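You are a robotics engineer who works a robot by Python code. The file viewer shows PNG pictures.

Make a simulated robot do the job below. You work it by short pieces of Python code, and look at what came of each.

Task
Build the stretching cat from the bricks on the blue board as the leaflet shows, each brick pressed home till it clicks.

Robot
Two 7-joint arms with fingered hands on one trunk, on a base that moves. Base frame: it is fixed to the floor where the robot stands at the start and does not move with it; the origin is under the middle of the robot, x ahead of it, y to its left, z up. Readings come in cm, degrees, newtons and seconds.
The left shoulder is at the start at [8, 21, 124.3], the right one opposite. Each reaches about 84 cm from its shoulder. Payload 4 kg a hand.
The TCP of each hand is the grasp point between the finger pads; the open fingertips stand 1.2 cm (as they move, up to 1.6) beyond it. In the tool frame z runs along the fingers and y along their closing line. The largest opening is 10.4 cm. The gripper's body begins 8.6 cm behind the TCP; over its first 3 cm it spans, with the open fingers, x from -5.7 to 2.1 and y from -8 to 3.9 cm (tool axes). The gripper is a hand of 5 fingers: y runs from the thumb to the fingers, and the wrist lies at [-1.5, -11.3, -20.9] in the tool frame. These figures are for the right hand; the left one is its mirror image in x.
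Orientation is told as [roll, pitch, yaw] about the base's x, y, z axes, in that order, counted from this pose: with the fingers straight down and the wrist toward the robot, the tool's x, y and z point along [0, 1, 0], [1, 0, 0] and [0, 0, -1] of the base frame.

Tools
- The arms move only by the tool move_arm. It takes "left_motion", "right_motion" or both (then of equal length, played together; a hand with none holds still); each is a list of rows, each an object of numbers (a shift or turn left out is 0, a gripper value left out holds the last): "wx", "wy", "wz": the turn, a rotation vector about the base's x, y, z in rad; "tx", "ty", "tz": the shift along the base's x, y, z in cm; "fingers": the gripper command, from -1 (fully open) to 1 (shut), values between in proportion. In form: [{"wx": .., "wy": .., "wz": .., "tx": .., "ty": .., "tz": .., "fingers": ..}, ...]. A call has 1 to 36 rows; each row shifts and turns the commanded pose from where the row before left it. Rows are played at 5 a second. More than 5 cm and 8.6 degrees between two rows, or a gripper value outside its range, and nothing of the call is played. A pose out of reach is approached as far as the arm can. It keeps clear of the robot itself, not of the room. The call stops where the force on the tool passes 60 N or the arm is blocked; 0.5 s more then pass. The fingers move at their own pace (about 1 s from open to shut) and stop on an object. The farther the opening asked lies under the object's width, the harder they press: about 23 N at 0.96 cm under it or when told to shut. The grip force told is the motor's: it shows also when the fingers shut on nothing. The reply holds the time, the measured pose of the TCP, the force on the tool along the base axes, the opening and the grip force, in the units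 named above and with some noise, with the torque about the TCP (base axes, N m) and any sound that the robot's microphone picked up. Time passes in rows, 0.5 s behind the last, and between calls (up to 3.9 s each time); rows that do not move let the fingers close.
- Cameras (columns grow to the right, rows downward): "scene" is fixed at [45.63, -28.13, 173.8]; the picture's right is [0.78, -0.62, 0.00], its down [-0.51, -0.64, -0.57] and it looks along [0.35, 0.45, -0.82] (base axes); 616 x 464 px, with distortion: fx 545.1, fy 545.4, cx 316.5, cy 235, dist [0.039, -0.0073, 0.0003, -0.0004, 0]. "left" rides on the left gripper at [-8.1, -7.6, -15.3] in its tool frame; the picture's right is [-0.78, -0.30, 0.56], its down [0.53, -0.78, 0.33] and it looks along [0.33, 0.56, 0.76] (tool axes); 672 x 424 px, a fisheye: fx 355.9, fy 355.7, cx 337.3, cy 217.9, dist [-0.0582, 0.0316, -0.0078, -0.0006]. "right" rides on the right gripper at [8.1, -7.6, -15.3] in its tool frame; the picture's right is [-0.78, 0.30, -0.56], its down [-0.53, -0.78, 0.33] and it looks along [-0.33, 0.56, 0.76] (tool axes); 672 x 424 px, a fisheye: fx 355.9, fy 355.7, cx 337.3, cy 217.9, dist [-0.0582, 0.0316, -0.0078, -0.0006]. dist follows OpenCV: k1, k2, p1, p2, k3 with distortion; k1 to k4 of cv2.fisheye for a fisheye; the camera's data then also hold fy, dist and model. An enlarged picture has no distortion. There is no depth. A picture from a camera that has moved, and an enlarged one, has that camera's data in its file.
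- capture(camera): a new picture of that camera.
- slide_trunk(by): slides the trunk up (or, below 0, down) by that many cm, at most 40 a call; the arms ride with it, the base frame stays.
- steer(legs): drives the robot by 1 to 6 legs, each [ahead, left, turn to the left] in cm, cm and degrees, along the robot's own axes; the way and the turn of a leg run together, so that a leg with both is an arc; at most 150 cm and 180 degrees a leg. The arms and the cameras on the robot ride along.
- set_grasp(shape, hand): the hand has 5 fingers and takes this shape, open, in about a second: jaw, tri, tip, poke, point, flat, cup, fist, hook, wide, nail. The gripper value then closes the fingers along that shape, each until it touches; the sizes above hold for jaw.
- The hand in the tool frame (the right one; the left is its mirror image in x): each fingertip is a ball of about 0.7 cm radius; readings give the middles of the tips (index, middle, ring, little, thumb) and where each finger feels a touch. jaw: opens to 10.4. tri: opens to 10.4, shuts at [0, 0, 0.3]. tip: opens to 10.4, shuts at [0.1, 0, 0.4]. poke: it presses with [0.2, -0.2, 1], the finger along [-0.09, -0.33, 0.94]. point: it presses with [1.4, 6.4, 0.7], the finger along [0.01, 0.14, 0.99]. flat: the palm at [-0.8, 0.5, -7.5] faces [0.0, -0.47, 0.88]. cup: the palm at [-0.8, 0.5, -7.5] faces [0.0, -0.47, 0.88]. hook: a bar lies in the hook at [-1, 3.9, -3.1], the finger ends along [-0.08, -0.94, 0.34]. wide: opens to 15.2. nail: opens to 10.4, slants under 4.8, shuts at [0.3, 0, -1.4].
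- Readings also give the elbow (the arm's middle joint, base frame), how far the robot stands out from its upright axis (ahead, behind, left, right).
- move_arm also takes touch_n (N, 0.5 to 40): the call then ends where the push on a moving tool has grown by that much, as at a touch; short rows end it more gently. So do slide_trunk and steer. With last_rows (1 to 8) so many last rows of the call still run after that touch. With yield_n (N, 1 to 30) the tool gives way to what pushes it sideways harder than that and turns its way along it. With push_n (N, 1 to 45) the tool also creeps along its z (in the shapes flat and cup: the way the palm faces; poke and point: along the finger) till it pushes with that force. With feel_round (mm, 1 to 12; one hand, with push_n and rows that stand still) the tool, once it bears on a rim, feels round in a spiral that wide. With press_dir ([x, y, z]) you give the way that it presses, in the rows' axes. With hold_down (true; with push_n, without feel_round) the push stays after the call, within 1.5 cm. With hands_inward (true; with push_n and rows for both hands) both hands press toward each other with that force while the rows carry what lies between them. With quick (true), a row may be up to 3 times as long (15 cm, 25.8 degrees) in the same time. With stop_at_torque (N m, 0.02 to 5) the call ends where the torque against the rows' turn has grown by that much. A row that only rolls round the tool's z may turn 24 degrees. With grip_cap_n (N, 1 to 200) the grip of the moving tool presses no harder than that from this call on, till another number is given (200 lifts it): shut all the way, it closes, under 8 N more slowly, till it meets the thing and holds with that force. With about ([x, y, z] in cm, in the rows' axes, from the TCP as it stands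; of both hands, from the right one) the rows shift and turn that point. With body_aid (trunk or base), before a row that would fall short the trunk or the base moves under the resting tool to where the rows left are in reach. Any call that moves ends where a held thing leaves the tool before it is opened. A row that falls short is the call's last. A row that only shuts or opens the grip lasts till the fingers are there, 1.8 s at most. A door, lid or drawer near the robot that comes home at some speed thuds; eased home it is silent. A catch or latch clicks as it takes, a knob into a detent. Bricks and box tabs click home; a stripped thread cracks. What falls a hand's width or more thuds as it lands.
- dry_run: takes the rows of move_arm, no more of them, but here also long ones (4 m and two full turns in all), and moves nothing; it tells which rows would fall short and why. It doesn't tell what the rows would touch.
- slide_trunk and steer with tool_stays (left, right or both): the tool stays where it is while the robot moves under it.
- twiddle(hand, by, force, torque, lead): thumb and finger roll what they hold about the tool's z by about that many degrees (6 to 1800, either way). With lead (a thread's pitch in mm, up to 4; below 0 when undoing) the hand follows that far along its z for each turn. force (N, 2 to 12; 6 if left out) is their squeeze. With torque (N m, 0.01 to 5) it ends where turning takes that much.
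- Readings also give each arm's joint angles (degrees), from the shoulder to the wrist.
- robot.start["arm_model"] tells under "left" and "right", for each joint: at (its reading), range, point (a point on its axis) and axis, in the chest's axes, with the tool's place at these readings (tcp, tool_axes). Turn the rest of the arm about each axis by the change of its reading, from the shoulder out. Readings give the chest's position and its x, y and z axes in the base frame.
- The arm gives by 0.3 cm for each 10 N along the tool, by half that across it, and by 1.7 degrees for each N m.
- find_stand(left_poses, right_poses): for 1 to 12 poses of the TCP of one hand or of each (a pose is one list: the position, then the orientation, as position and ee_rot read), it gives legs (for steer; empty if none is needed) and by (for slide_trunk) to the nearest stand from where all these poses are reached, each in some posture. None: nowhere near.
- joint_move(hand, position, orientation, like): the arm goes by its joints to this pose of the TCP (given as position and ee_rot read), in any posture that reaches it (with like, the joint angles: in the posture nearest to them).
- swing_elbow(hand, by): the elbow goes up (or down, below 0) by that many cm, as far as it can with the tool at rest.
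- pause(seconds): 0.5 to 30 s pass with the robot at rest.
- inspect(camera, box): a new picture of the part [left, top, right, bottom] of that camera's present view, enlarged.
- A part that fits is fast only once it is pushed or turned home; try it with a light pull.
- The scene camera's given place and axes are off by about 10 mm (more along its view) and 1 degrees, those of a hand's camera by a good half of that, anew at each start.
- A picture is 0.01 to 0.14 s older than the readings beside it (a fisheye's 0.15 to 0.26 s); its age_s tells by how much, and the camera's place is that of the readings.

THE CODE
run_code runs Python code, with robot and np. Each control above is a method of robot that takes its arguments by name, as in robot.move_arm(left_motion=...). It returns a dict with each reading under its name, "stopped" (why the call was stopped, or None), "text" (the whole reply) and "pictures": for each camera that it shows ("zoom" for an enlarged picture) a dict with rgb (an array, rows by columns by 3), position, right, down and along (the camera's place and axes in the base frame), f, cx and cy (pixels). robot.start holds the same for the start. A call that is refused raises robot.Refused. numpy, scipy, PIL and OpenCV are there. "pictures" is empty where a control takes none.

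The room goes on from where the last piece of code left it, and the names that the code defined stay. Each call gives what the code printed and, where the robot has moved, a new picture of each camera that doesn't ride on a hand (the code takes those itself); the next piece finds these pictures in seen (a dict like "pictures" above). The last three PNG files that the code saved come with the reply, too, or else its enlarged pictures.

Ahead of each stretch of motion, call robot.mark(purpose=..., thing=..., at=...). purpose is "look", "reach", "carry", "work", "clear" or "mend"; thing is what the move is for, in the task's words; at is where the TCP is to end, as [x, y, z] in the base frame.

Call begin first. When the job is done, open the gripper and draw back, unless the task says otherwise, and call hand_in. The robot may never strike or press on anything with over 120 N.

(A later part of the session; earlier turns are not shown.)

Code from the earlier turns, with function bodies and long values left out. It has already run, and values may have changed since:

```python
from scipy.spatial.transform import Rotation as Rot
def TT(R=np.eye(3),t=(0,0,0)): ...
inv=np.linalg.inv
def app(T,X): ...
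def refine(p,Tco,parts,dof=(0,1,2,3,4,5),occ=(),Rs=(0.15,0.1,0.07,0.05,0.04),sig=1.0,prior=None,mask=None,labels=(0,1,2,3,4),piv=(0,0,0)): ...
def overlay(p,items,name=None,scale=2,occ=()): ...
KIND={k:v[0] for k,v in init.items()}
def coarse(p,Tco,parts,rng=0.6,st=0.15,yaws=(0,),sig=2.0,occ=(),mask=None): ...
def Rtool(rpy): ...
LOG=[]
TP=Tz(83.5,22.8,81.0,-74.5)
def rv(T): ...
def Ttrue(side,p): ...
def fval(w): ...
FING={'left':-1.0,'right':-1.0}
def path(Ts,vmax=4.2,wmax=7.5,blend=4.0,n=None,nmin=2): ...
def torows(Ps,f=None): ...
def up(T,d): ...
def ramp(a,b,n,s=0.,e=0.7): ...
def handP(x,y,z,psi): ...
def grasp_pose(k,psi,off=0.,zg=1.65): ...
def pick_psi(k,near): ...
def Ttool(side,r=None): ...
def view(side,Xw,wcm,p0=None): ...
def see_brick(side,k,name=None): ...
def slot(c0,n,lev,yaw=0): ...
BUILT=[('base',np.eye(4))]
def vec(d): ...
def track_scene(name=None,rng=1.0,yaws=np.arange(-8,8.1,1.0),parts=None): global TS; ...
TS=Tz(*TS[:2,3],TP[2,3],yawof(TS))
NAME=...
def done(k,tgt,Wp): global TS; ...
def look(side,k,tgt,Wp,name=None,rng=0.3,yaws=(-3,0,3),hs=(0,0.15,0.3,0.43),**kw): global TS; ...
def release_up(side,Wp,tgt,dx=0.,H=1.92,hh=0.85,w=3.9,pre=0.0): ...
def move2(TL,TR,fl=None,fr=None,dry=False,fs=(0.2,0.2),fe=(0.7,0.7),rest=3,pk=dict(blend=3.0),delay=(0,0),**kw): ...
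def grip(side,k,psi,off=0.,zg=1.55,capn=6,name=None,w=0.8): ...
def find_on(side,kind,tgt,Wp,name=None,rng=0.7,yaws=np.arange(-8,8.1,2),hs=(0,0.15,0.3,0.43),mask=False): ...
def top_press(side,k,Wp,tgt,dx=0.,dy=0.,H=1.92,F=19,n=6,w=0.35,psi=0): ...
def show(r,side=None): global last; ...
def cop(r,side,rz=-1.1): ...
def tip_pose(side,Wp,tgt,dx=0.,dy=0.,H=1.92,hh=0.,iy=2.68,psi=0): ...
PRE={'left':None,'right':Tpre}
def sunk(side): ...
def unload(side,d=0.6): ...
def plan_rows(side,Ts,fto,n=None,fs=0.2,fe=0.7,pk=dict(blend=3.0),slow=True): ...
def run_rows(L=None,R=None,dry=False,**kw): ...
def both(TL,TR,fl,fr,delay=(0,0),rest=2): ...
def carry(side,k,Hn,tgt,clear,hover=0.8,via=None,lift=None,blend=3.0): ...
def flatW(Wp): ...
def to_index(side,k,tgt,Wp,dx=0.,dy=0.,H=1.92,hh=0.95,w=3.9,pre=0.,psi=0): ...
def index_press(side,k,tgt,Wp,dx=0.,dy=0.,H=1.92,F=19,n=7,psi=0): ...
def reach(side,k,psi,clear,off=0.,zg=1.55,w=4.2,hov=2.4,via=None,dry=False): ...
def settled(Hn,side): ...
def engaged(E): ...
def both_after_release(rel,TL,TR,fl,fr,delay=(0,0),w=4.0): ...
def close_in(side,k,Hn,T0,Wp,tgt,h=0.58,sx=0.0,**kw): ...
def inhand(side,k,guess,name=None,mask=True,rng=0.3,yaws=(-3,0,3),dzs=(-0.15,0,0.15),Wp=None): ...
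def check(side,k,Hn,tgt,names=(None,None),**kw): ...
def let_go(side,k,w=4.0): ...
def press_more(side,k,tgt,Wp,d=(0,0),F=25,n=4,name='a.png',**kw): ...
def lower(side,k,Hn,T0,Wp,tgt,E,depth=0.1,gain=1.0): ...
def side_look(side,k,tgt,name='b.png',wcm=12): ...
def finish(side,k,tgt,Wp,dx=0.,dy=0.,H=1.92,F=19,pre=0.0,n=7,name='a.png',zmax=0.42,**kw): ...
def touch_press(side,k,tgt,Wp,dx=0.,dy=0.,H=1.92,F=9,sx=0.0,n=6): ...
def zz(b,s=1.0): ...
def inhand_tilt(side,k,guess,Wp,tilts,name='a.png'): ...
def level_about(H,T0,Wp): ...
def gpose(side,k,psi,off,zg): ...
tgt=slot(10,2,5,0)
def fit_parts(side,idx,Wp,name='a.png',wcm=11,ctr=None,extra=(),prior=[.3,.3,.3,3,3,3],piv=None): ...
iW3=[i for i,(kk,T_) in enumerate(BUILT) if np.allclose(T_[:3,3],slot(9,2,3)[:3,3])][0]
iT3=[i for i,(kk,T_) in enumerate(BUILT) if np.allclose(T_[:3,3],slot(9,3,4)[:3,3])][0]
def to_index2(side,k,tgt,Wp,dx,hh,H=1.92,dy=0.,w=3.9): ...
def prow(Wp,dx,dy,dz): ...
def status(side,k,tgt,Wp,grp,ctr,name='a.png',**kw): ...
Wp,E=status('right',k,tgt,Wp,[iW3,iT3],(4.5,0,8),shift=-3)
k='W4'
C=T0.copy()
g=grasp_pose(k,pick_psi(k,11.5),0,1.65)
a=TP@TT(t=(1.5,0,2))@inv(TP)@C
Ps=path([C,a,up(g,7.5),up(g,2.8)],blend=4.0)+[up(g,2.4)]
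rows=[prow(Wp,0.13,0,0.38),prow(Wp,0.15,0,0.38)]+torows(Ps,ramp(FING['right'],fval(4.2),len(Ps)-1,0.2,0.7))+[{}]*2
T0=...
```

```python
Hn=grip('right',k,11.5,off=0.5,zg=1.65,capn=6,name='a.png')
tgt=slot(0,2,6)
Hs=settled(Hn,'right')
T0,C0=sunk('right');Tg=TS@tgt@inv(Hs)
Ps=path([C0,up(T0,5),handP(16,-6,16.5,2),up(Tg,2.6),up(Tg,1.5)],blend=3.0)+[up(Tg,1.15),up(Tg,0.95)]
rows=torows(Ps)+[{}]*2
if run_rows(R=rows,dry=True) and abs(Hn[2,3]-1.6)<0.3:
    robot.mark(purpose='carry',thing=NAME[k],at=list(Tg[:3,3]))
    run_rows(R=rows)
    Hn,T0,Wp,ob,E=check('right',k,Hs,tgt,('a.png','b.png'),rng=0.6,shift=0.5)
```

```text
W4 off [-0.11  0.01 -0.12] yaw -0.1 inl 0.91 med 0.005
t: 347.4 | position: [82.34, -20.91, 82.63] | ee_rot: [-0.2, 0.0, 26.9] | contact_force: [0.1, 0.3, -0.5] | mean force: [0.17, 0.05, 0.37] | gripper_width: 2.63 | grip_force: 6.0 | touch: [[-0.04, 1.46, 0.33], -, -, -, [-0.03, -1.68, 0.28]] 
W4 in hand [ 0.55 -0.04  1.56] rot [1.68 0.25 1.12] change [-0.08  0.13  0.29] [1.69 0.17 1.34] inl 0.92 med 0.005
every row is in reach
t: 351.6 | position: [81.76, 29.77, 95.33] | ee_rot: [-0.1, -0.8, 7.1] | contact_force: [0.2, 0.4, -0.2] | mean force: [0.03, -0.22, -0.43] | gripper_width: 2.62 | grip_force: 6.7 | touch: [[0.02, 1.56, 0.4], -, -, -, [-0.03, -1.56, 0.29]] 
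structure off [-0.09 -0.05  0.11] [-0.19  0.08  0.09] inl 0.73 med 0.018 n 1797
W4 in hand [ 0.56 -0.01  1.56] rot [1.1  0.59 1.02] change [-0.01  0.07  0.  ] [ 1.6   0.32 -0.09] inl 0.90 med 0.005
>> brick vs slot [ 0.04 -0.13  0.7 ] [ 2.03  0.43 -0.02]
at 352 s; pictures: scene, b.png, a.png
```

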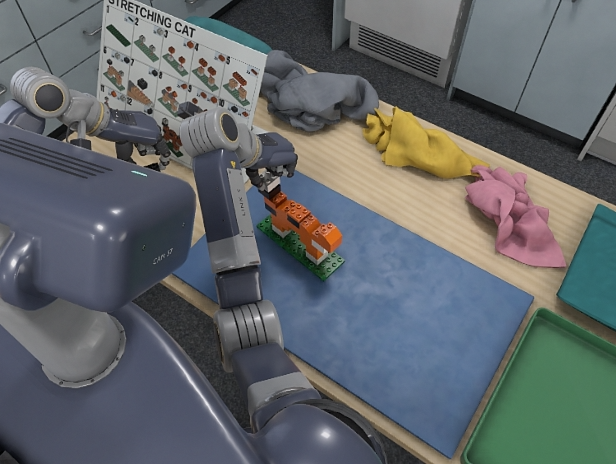

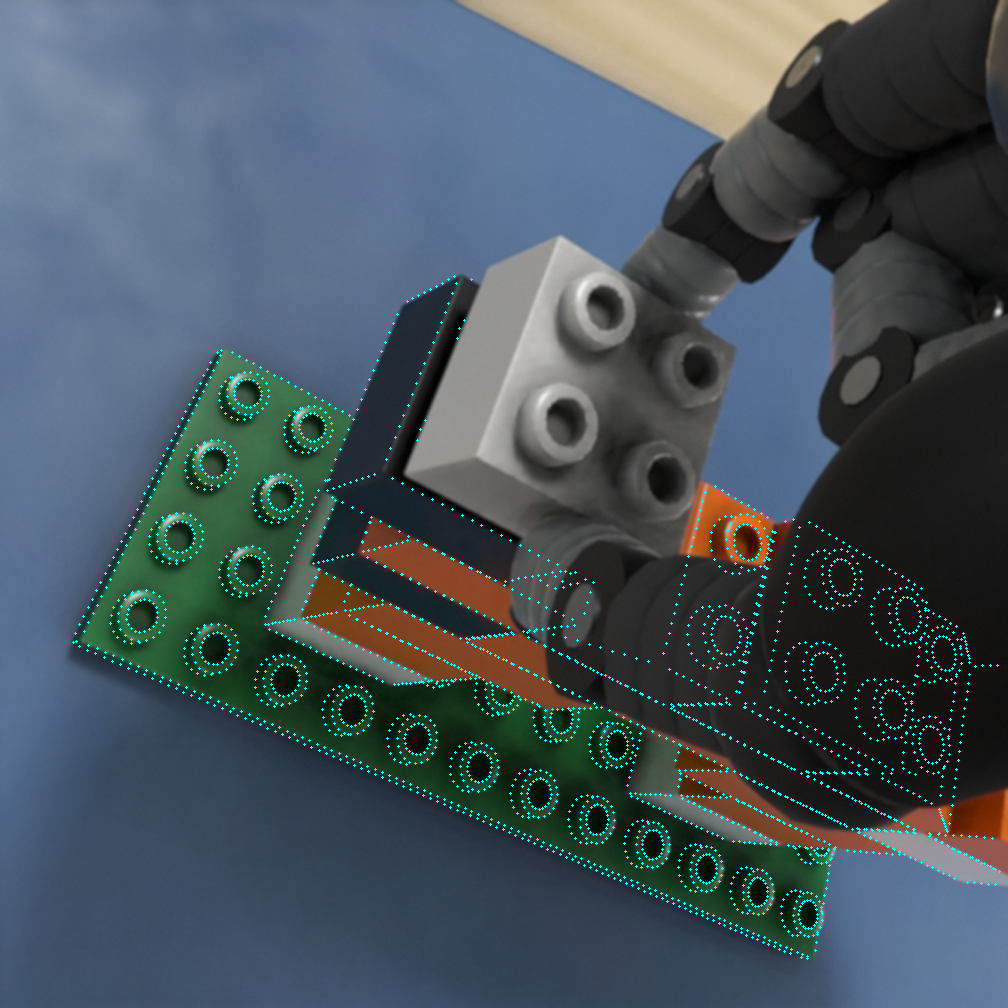

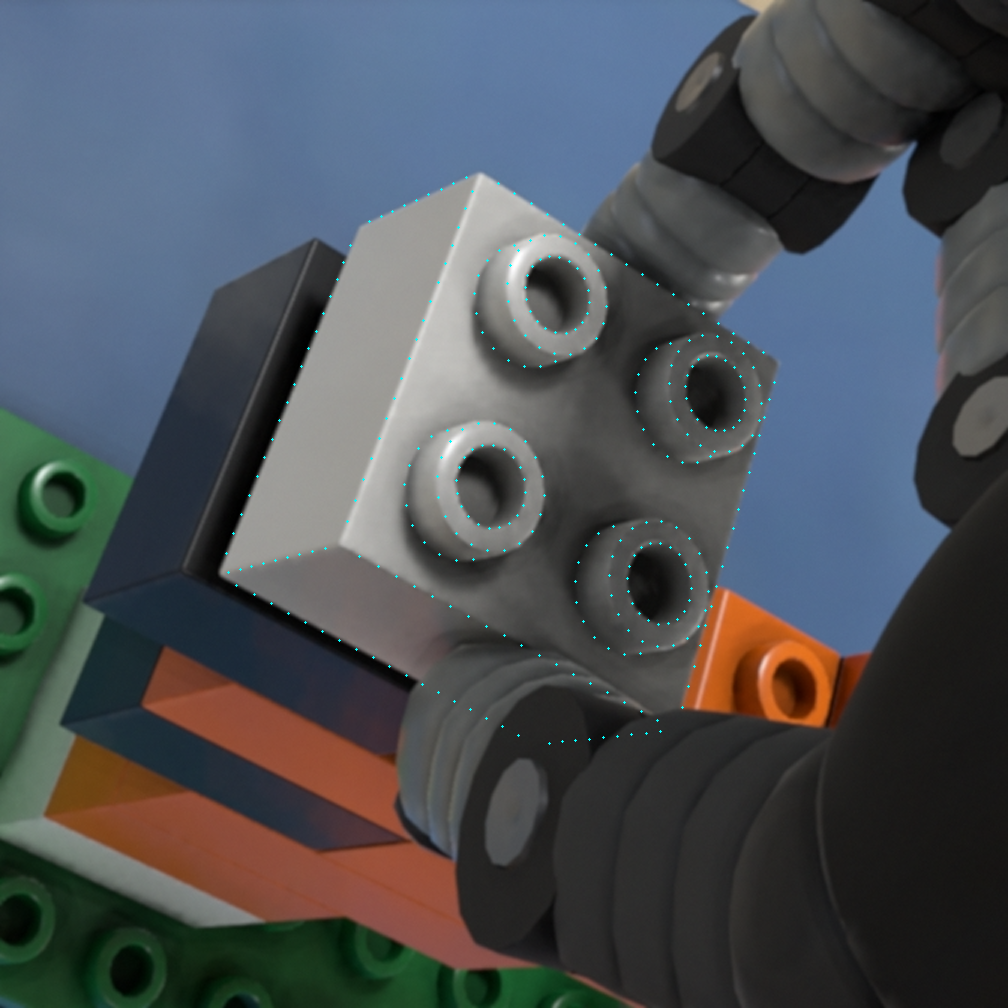

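```python
def side_look(side,k,tgt,E0,name='b.png',wcm=13,dz=-1.5):
    z=view(side,app(TS@tgt,[0.5,0,dz]),wcm);T=inv(Ttrue(side,z))@TS;occ=[(KIND[k],tgt@E0)]
    T=coarse(z,T,BUILT,rng=0.8,st=0.05,sig=2.0,occ=occ)[0]
    T,info=refine(z,T,BUILT,Rs=(0.15,0.1,0.07,0.05,0.04),prior=[.3,.3,.2,.5,.5,1],occ=occ,piv=tgt[:3,3])
    oc=[(kk,inv(tgt)@T_) for kk,T_ in BUILT if not np.allclose(T_,tgt)]
    parts=[(KIND[k],np.eye(4))]
    T1,i2=refine(z,T@tgt@E0,parts,Rs=(0.15,0.12,0.1,0.08,0.06,0.04),prior=[.2,.2,.3,2,2,2],piv=(0,0,1.0),occ=oc)
    E=inv(T@tgt)@T1;v=inv(T@tgt)[:3,3];v=-v/np.linalg.norm(v)
    print('side',E[:3,3],rv(E),'inl %.2f %.2f'%(info['inl'],i2['inl']),'ray',v)
    if name: overlay(z,[(T1,parts)],name,1.5,occ=oc)
    return E,v
def cross(E1,v1,E2,v2):
    A=np.zeros((3,3));b=np.zeros(3)
    for E_,v in((E1,v1),(E2,v2)):
        P=np.eye(3)-0.9*np.outer(v,v);A+=P@P;b+=P@P@E_[:3,3]
    return np.linalg.solve(A,b)
def rray(Wp,tgt):
    c=app(inv(Wp@tgt)@Ttool('right'),[8.1,-7.6,-15.3]);return -c/np.linalg.norm(c)
E2,v2=side_look('left',k,tgt,E);print(cross(E,rray(Wp,tgt),E2,v2))
```

```text
side [ 0.07 -0.08  0.69] [ 2.2   0.21 -0.03] inl 0.85 0.68 ray [ 0.37  0.74 -0.55]
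[ 0.04 -0.14  0.73]
at 352 s; pictures: b.png
```

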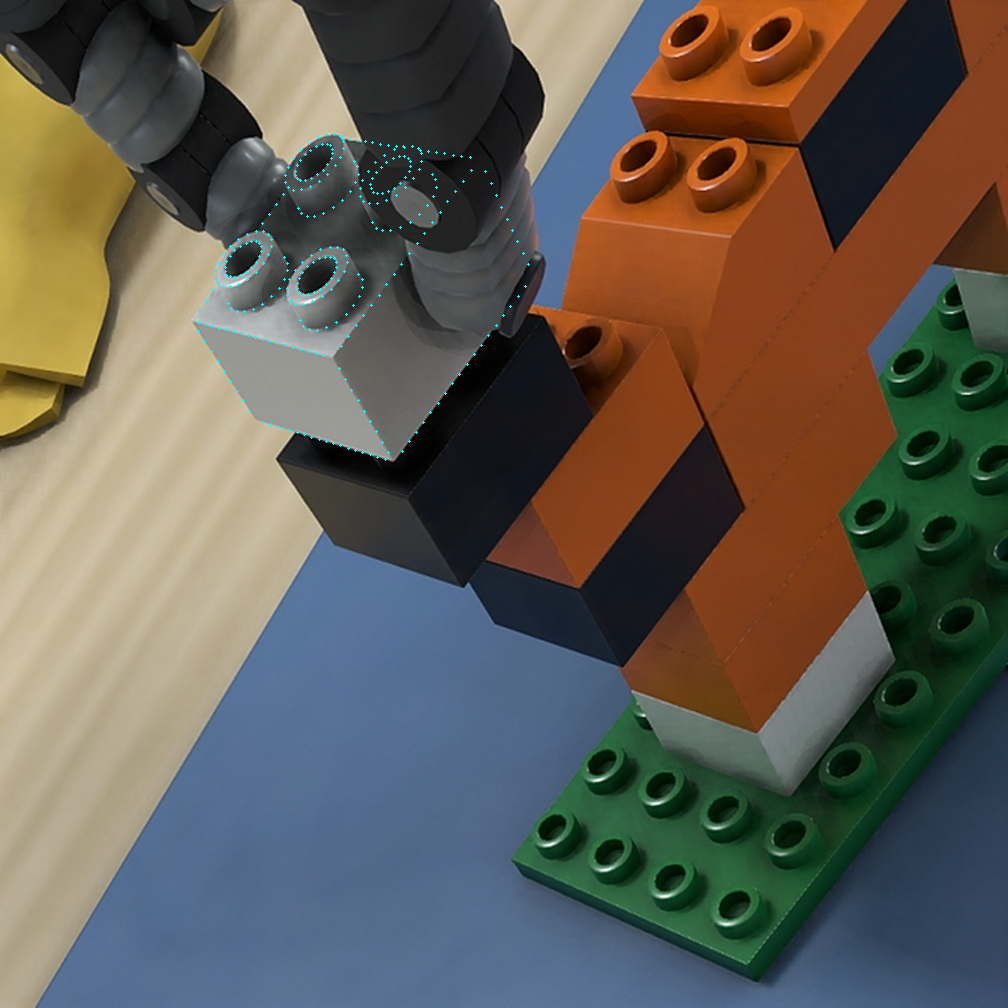

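```python
def nudge(side,Hn,T0,Wp,tgt,d,rot=(0,0,0),tail=()):
    B=T0@Hn;R=flatW(Wp)[:3,:3];c=R@np.array(d,float)
    A=TT(t=B[:3,3]+c)@TT(Rot.from_rotvec(R@np.radians(rot)).as_matrix())@TT(t=-B[:3,3])@T0
    return show(robot.move_arm(**{side+'_motion':torows([T0,A])+[{}]+list(tail)}),side)
robot.mark(purpose='work',thing=NAME[k],at=list((Wp@tgt@inv(Hn))[:3,3]))
nudge('right',Hn,T0,Wp,tgt,(-0.04,0.11,-0.12),rot=(-1.8,-0.2,0))
Hn,T0,Wp,ob,E=check('right',k,Hn,tgt,('a.png',None),rng=0.4,shift=0.5)
E2,v2=side_look('left',k,tgt,E)
```

```text
t: 352.3 | position: [81.91, 29.72, 95.26] | ee_rot: [-0.5, 1.0, 6.6] | contact_force: [-0.2, 0.1, 0.2] | gripper_width: 2.41 | grip_force: 6.0 | touch: [[-0.02, 1.63, 0.43], -, -, -, [0.05, -1.45, 0.3]] 
structure off [-0.03  0.1   0.08] [-0.17  0.13  0.09] inl 0.71 med 0.018 n 1764
W4 in hand [0.56 0.01 1.58] rot [0.87 0.59 0.56] change [ 0.01  0.02 -0.02] [-0.23 -0.   -0.46] inl 0.90 med 0.005
>> brick vs slot [0.14 0.04 0.46] [-0.02 -0.03 -1.04]
side [0.16 0.04 0.48] [ 0.33 -0.29 -0.56] inl 0.85 0.68 ray [ 0.38  0.74 -0.55]
at 352 s; pictures: scene, a.png, b.png
```

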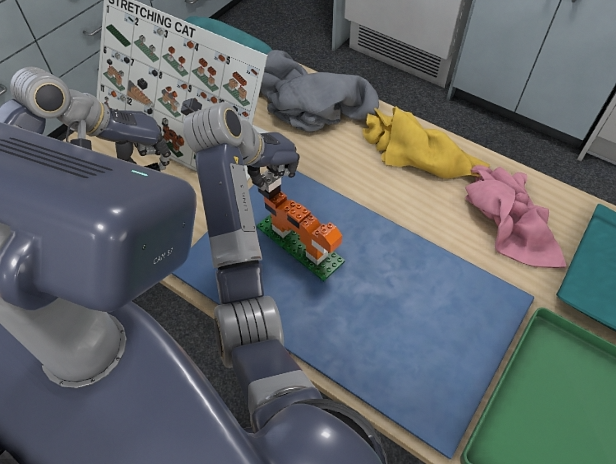

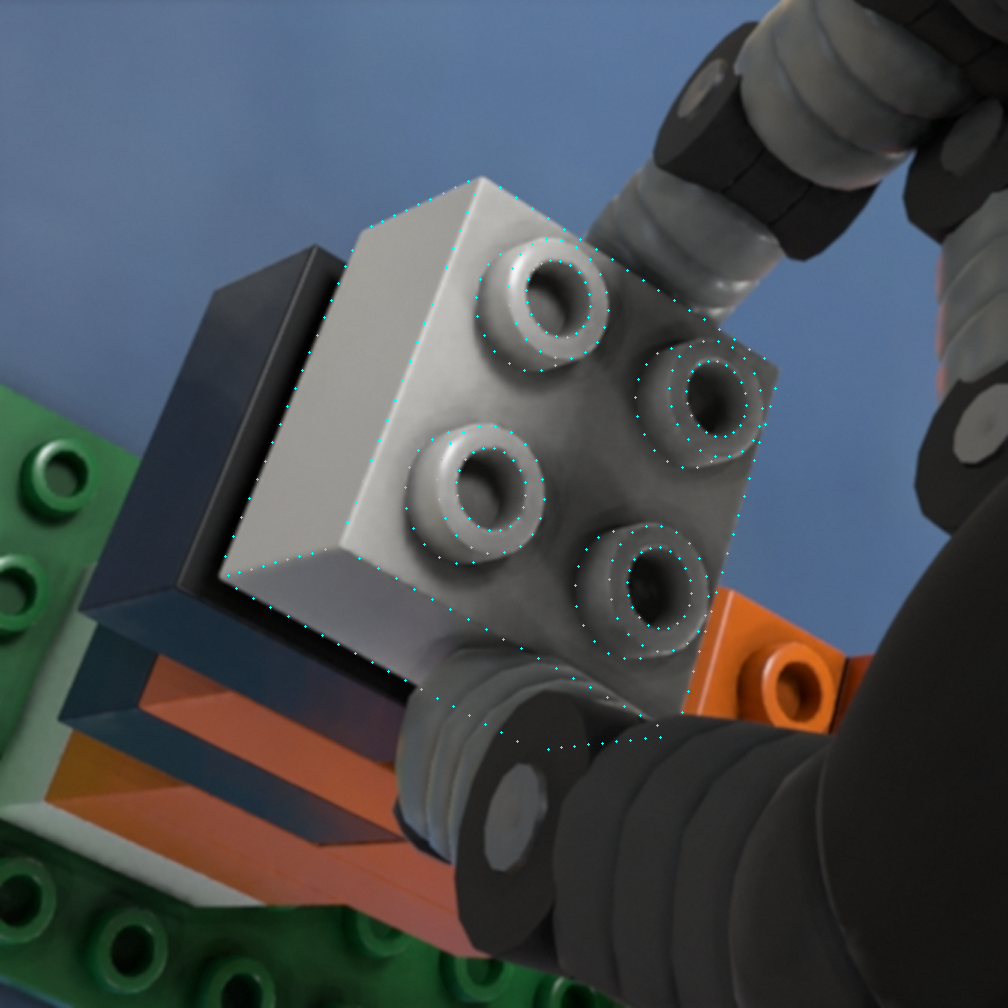

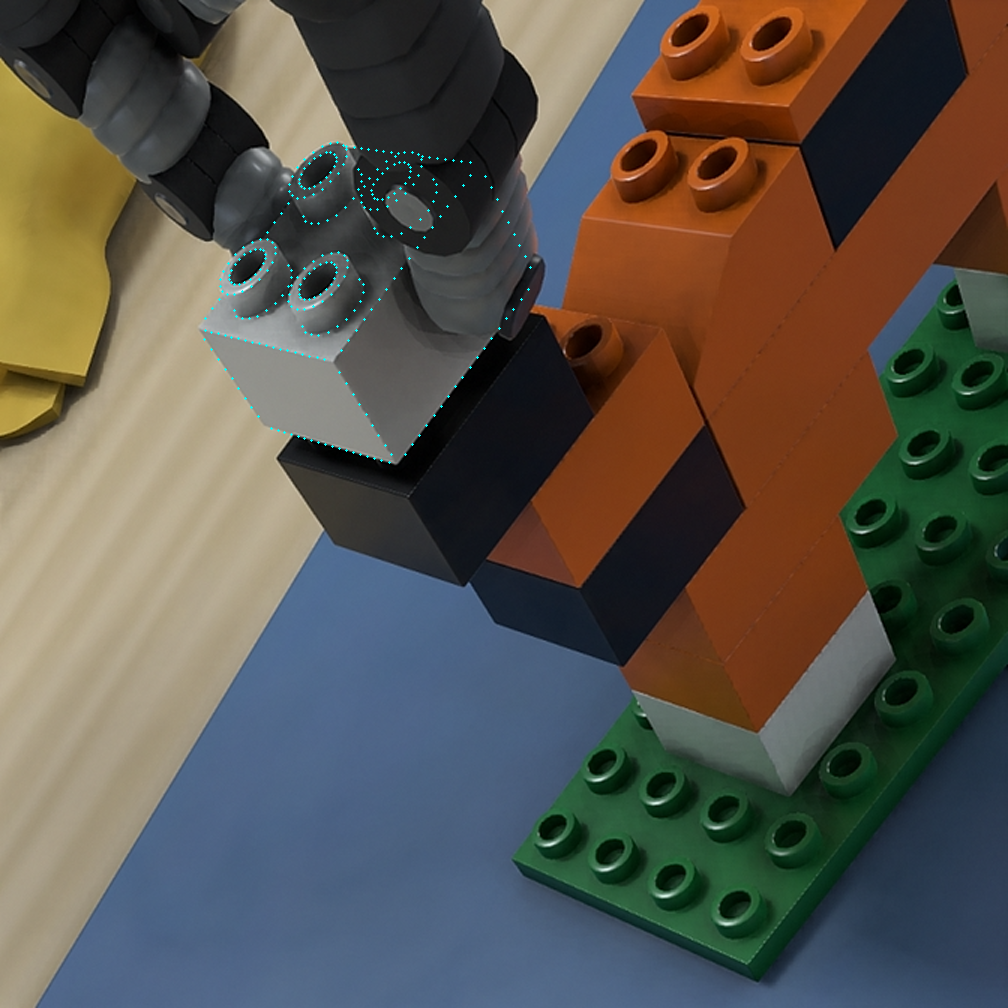

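```python
nudge('right',Hn,T0,Wp,tgt,(-0.11,-0.015,0.0),rot=(0,0,0.7))
Hn,T0,Wp,ob,E=check('right',k,Hn,tgt,(None,None),rng=0.4,shift=0.5)
E2,v2=side_look('left',k,tgt,E)
```

```text
t: 353.0 | position: [81.93, 30.1, 95.38] | ee_rot: [-0.6, 1.2, 7.6] | contact_force: [-0.4, -1.2, -0.6] | gripper_width: 2.48 | grip_force: 6.3 | touch: [[0.02, 1.63, 0.33], -, -, -, [0.1, -1.52, 0.34]] 
structure off [-0.07  0.11 -0.02] [-0.23  0.22 -0.01] inl 0.73 med 0.018 n 1776
W4 in hand [0.55 0.1  1.61] rot [-0.58  0.53 -2.2 ] change [ 0.01  0.09 -0.03] [-1.44 -0.07 -2.76] inl 0.92 med 0.005
>> brick vs slot [-0.14  0.21  0.49] [-1.48 -0.16 -2.75]
side [-0.13  0.22  0.54] [-1.3  -0.39 -2.83] inl 0.85 0.66 ray [ 0.38  0.74 -0.55]
at 353 s; pictures: scene, b.png
```

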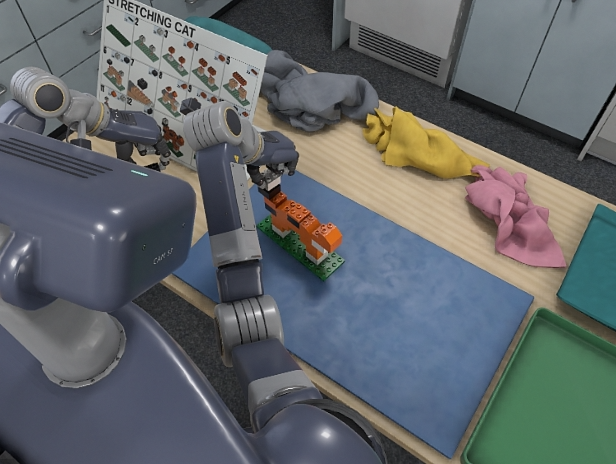

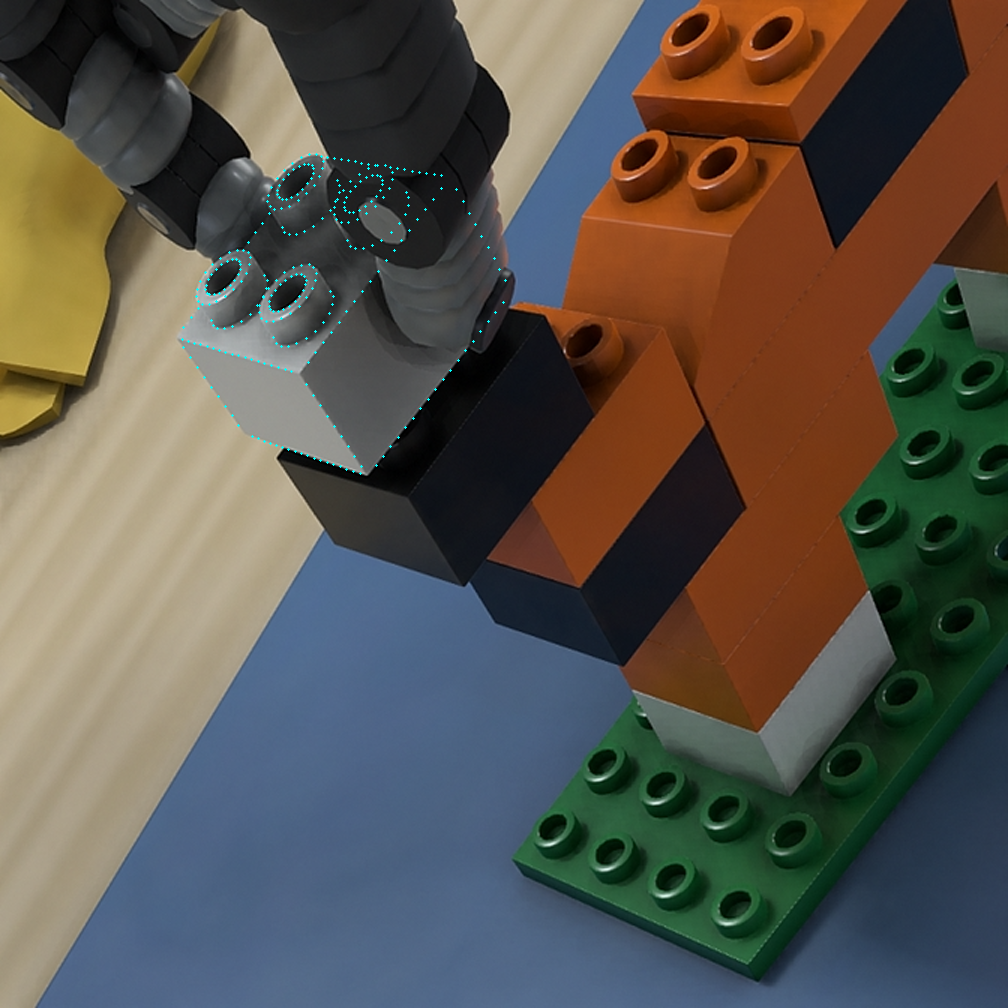

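```python
for r in LOG[-18:]:
    p=app(inv(TS),np.array(r['right_position']))
    print(r['t'],p.round(2),r['right_ee_rot'],r['right_joint angles'],r['chest position'],np.array(r['right_fingertips'])[[0,4]].round(2).tolist())
```

```text
320.2 [23.96 12.26  3.98] [-0.1, 0.2, 103.6] [11.3, 52.9, -16.2, 54.1, 50.7, -99.8, -77.3] [39.55, -2.29, 115.7] [[0.05, 2.83, 0.36], [0.04, -2.83, 0.31]]
322.9 [23.88 12.29  4.  ] [0.0, 0.3, 103.6] [11.3, 52.9, -16.2, 54.5, 50.7, -100.0, -77.1] [39.79, -2.01, 115.6] [[0.05, 2.83, 0.36], [0.04, -2.83, 0.31]]
325.2 [23.83 12.49  1.62] [0.0, 0.2, 104.0] [11.2, 51.7, -16.5, 51.8, 50.3, -97.3, -80.2] [39.78, -2.02, 115.6] [[0.07, 2.13, 0.34], [0.04, -2.15, 0.31]]
330.2 [ 7.81 -0.15 12.49] [-0.2, -0.3, 7.7] [-24.4, 43.1, -25.3, 95.2, -13.9, -112.0, 46.7] [39.66, -1.99, 115.75] [[0.07, 2.13, 0.34], [-0.13, -2.11, 0.35]]
331.4 [ 7.96  0.04 12.1 ] [-0.1, -0.5, 8.1] [-23.8, 42.4, -25.3, 95.3, -13.8, -110.8, 46.3] [39.63, -2.02, 115.76] [[-0.06, 1.95, 0.41], [-0.13, -2.11, 0.35]]
332.6 [ 7.91  0.03 12.11] [-0.1, -0.5, 7.6] [-24.1, 42.6, -25.3, 95.1, -14.0, -111.2, 46.8] [39.65, -2.0, 115.76] [[0.02, 2.04, 0.43], [-0.13, -2.11, 0.35]]
333.1 [ 8.01 -0.   12.17] [-0.3, -0.2, 7.6] [-24.1, 42.5, -25.3, 95.4, -14.0, -111.5, 46.7] [39.67, -1.98, 115.74] [[0.02, 2.04, 0.43], [-0.13, -2.11, 0.35]]
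334.0 [ 8.13 -0.33 12.01] [-0.2, -0.5, 7.6] [-23.9, 42.0, -25.4, 95.7, -14.2, -111.2, 46.7] [39.66, -2.0, 115.76] [[0.02, 2.04, 0.43], [-0.13, -2.11, 0.35]]
334.9 [ 8.05 -0.17 12.07] [-0.2, -0.4, 7.5] [-24.2, 42.4, -25.3, 95.1, -14.2, -111.2, 46.9] [39.64, -2.03, 115.75] [[0.02, 2.04, 0.43], [-0.07, -2.12, 0.32]]
337.3 [ 9.42 -2.6  14.13] [0.3, -0.1, 8.1] [-35.4, 40.1, -11.0, 102.0, -23.9, -115.3, 37.4] [39.65, -1.99, 115.74] [[-0.07, 2.64, 0.44], [0.06, -2.79, 0.28]]
339.1 [ 8.98 -2.89 12.99] [0.3, -0.8, 7.6] [-36.0, 38.3, -11.6, 101.4, -24.7, -113.2, 39.4] [39.54, -1.96, 115.75] [[-0.07, 2.72, 0.29], [0.06, -2.79, 0.28]]
340.5 [ 8.98 -2.69 12.78] [0.4, -1.0, 7.4] [-35.9, 37.9, -11.6, 101.3, -24.9, -112.6, 39.7] [39.51, -2.0, 115.75] [[-0.01, 2.59, 0.4], [0.06, -2.79, 0.28]]
341.8 [ 9.   -2.76 12.62] [0.5, -1.2, 7.4] [-35.9, 37.5, -11.7, 101.4, -25.0, -112.2, 39.9] [39.46, -2.04, 115.68] [[-0.02, 2.62, 0.32], [0.06, -2.79, 0.28]]
345.2 [42.45 -7.24  3.55] [0.4, 0.2, 27.1] [7.2, 0.5, 27.8, 127.1, 26.2, -99.4, -35.5] [39.61, -2.06, 115.7] [[-0.01, 2.74, 0.4], [-0.05, -2.95, 0.3]]
347.4 [42.95 -6.75  1.64] [-0.2, 0.0, 26.9] [7.1, -2.1, 27.6, 124.3, 26.6, -94.1, -37.2] [39.6, -2.06, 115.7] [[0.05, 2.03, 0.43], [-0.05, -2.21, 0.32]]
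351.6 [-7.3  -0.12 14.34] [-0.1, -0.8, 7.1] [-58.4, 61.2, 8.7, 59.8, -40.4, -96.8, 47.5] [39.54, -1.78, 115.62] [[0.05, 2.03, 0.43], [-0.05, -2.21, 0.32]]
352.3 [-7.22  0.03 14.27] [-0.5, 1.0, 6.6] [-57.9, 62.4, 9.5, 57.8, -39.8, -97.4, 47.5] [39.56, -1.78, 115.62] [[0.0, 2.14, 0.37], [0.11, -2.09, 0.27]]
353.0 [-7.6   0.1  14.39] [-0.6, 1.2, 7.6] [-57.8, 62.7, 9.4, 57.4, -39.4, -96.9, 46.7] [39.54, -1.79, 115.62] [[-0.09, 2.04, 0.39], [0.11, -2.09, 0.27]]
at 353 s; pictures: none, as the robot has not moved
```

```python
r=show(robot.move_arm(right_motion=[prow(Wp,0.14,-0.17,0.0),{},{'tz':-0.07},{'tz':-0.07},{},{}]),'right')
def tail_status(Hn):
    Hn,T0,Wp,ob,E=check('right',k,Hn,tgt,(None,None),rng=0.4,shift=0.5)
    E2,v2=side_look('left',k,tgt,E)
    F=TS[:3,:3].T@np.array(last['right_contact_force']);Fm=last.get('right_mean force');Fm=TS[:3,:3].T@np.array(Fm) if Fm is not None else F
    print('F',F.round(1),'mean',Fm.round(2),'heard',last.get('heard'))
    return Hn,T0,Wp,E,E2
Hn,T0,Wp,E,E2=tail_status(Hn)
```

```text
t: 354.2 | position: [81.73, 29.9, 95.14] | ee_rot: [-0.6, 1.1, 7.6] | contact_force: [-0.7, 0.7, 1.3] | mean force: [0.09, 0.24, 1.31] | gripper_width: 2.48 | grip_force: 5.9 | touch: [[0.06, 1.63, 0.43], -, -, -, [0.01, -1.53, 0.32]] 
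structure off [-0.07  0.08  0.03] [-0.07 -0.03 -0.02] inl 0.73 med 0.017 n 1720
W4 in hand [0.52 0.   1.58] rot [-0.06  0.6   1.22] change [ 0.03 -0.1   0.03] [0.5  0.06 3.42] inl 0.91 med 0.005
>> brick vs slot [ 0.03 -0.19  0.45] [-1.06  0.16  0.66]
side [ 0.04 -0.16  0.42] [-0.81 -0.21  0.53] inl 0.85 0.67 ray [ 0.37  0.74 -0.56]
F [-0.8 -0.6  1.3] mean [-0.22  0.12  1.31] heard None
at 354 s; pictures: scene, b.png
```

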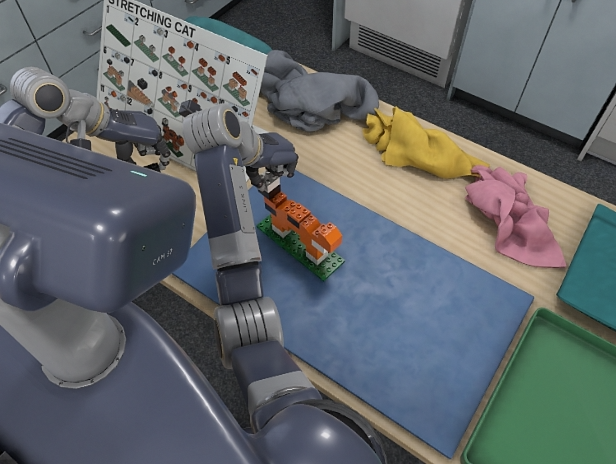

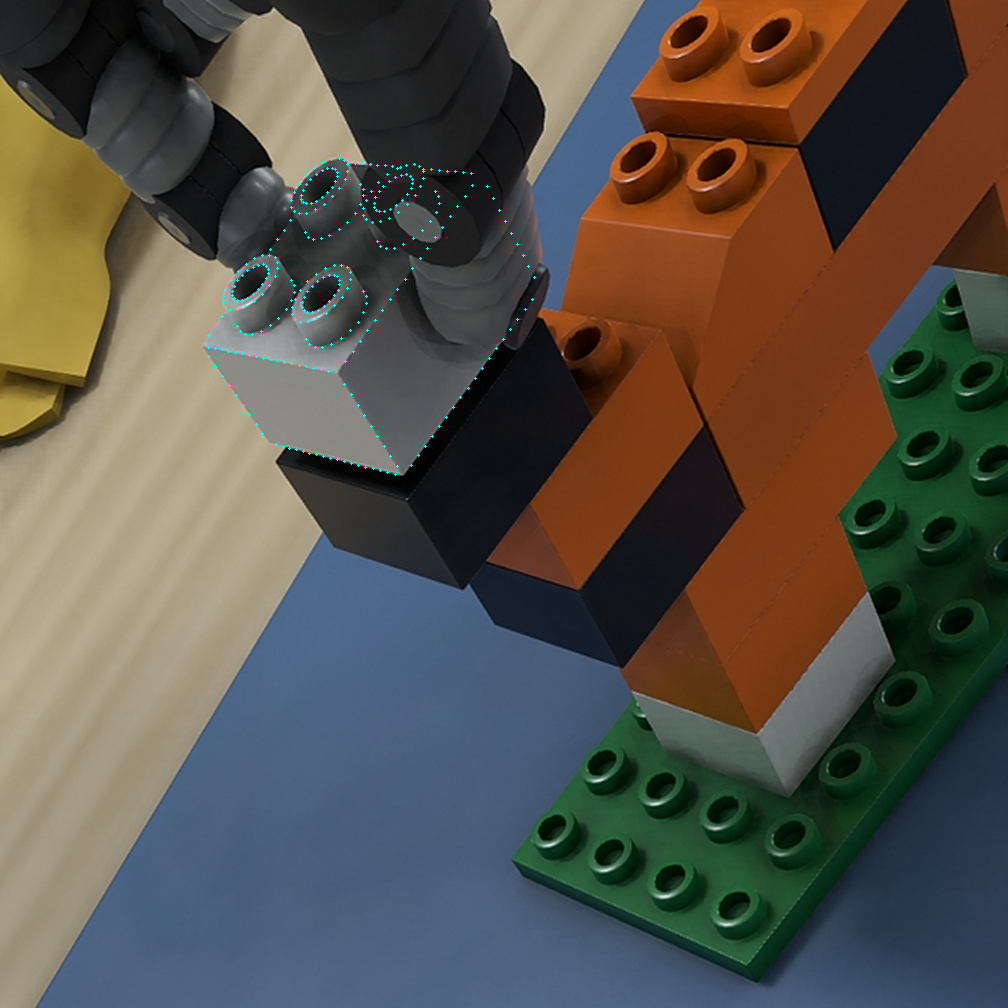

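```python
r=show(robot.move_arm(right_motion=[prow(Wp,0.005,0.06,0.0),prow(Wp,0.005,0.05,0.0),prow(Wp,0.005,0.05,-0.02),{},{}]),'right')
Hn,T0,Wp,E,E2=tail_status(Hn)
```

```text
t: 355.3 | position: [81.94, 30.05, 95.15] | ee_rot: [-0.6, 1.2, 7.6] | contact_force: [-1.0, 0.2, -0.5] | mean force: [-0.69, -0.28, 0.38] | gripper_width: 2.48 | grip_force: 6.0 | touch: [[0.01, 1.6, 0.43], -, -, -, [-0.05, -1.53, 0.29]] 
structure off [-0.01  0.12  0.16] [-0.21  0.06  0.01] inl 0.72 med 0.018 n 1735
W4 in hand [ 0.53 -0.02  1.59] rot [-0.66  0.92  0.98] change [-0.   -0.02 -0.01] [-0.59  0.33 -0.24] inl 0.91 med 0.005
>> brick vs slot [-0.01 -0.01  0.36] [-1.61  0.34  0.4 ]
side [0.01 0.01 0.38] [-1.47  0.11  0.32] inl 0.85 0.66 ray [ 0.37  0.74 -0.56]
F [-0.3 -1.  -0.5] mean [ 0.18 -0.72  0.38] heard None
at 355 s; pictures: scene, b.png
```

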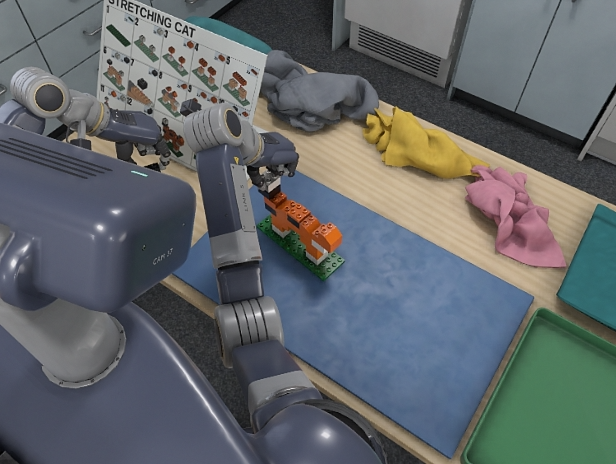

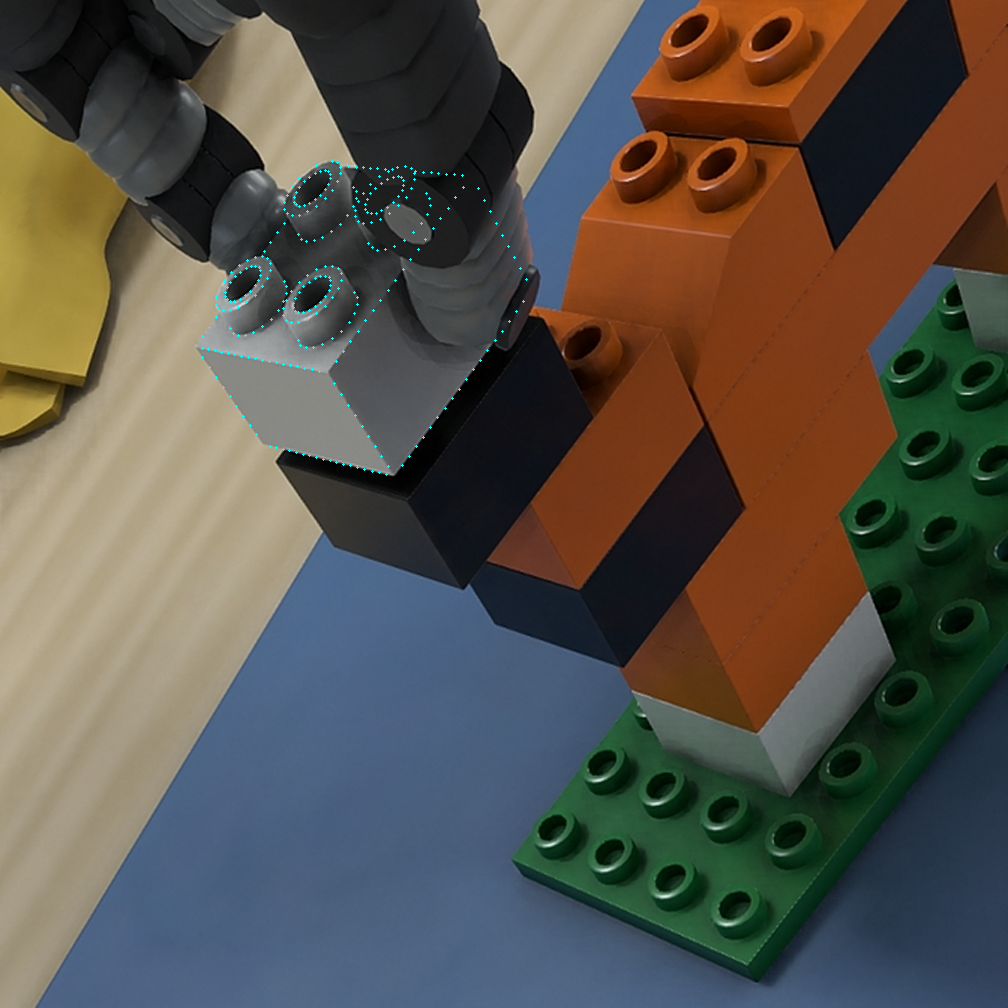

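```python
r=show(robot.move_arm(right_motion=[prow(Wp,0.05,-0.015,-0.06),prow(Wp,0.03,-0.01,-0.09),{},{}]),'right')
Hn,T0,Wp,E,E2=tail_status(Hn)
```

```text
t: 356.2 | position: [81.9, 30.02, 95.1] | ee_rot: [-0.6, 1.1, 7.6] | contact_force: [1.2, 0.1, 1.5] | mean force: [0.47, 0.2, 1.6] | gripper_width: 2.49 | grip_force: 5.9 | touch: [[-0.06, 1.64, 0.39], -, -, -, [0.0, -1.6, 0.29]] 
structure off [-0.01  0.09  0.06] [-0.13 -0.02 -0.09] inl 0.73 med 0.017 n 1722
W4 in hand [0.56 0.01 1.55] rot [-0.25  1.63  0.76] change [-0.03  0.03  0.03] [ 0.41  0.71 -0.21] inl 0.92 med 0.005
>> brick vs slot [-0.02 -0.02  0.35] [-1.22  1.08  0.16]
side [0.01 0.02 0.35] [-1.07  0.77  0.14] inl 0.85 0.65 ray [ 0.37  0.74 -0.56]
F [0.1 1.2 1.5] mean [-0.13  0.49  1.6 ] heard None
at 356 s; pictures: scene, b.png
```

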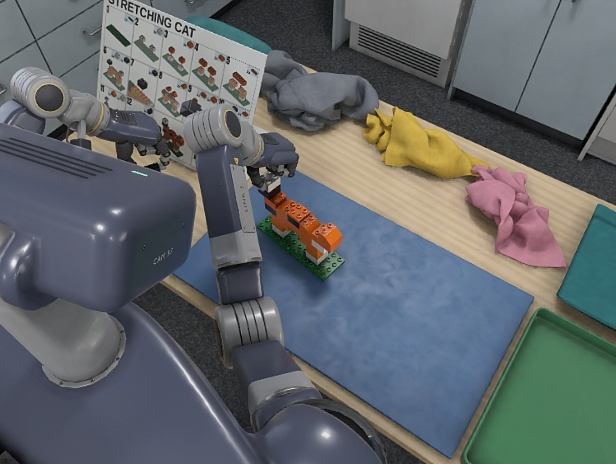

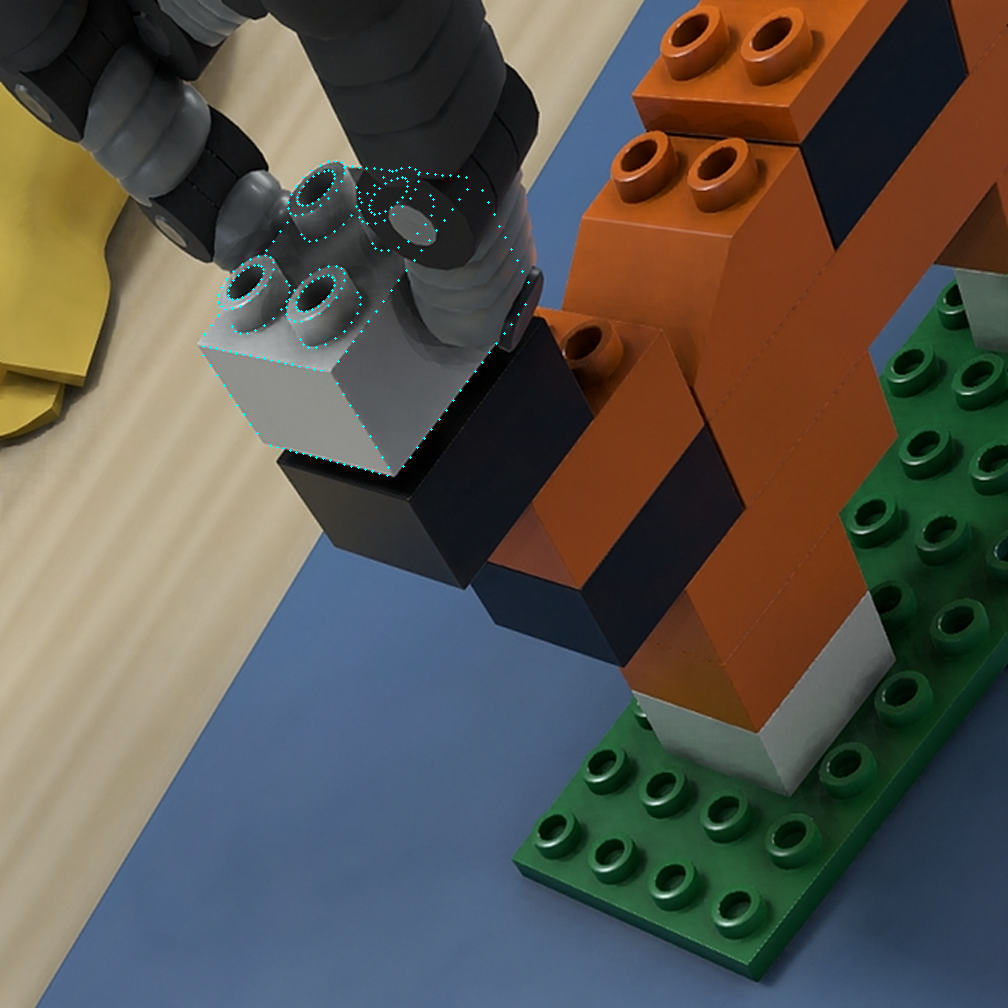

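```python
to_index2('right',k,tgt,Wp,dx=-1.8,hh=1.05,dy=0.1)
Wp,E=look('right',k,tgt,Wp,'a.png',shift=0.5)
E2,v2=side_look('left',k,tgt,E)
print(np.array(last['right_fingertips'])[0])
tipS=app(inv(Wp@tgt@TT(t=E[:3,3]))@Ttool('right'),np.array(last['right_fingertips'])[0]);print('tip centre from brick bottom',tipS)
```

```text
t: 358.6 | position: [79.01, 31.86, 97.56] | ee_rot: [-0.2, 0.2, 8.0] | contact_force: [0.0, -0.2, -0.7] | gripper_width: 4.01 | grip_force: 0.1 
structure off [-0.18  0.03 -0.11] [-0.12  0.1  -0.04] inl 0.73 med 0.013 n 1294
>> brick on slot [-0.04 -0.02  0.38] [-0.73  1.01 -0.06] inl 0.89 med 0.004 [3.93 3.93 3.93 3.93]
   brick in tool [-1.55  2.54  4.1 ]
side [-0.    0.01  0.35] [-0.72  1.03 -0.19] inl 0.84 0.61 ray [ 0.37  0.74 -0.56]
[0.01 2.64 0.33]
tip centre from brick bottom [-1.57  0.1   3.76]
at 359 s; pictures: scene, a.png, b.png
```

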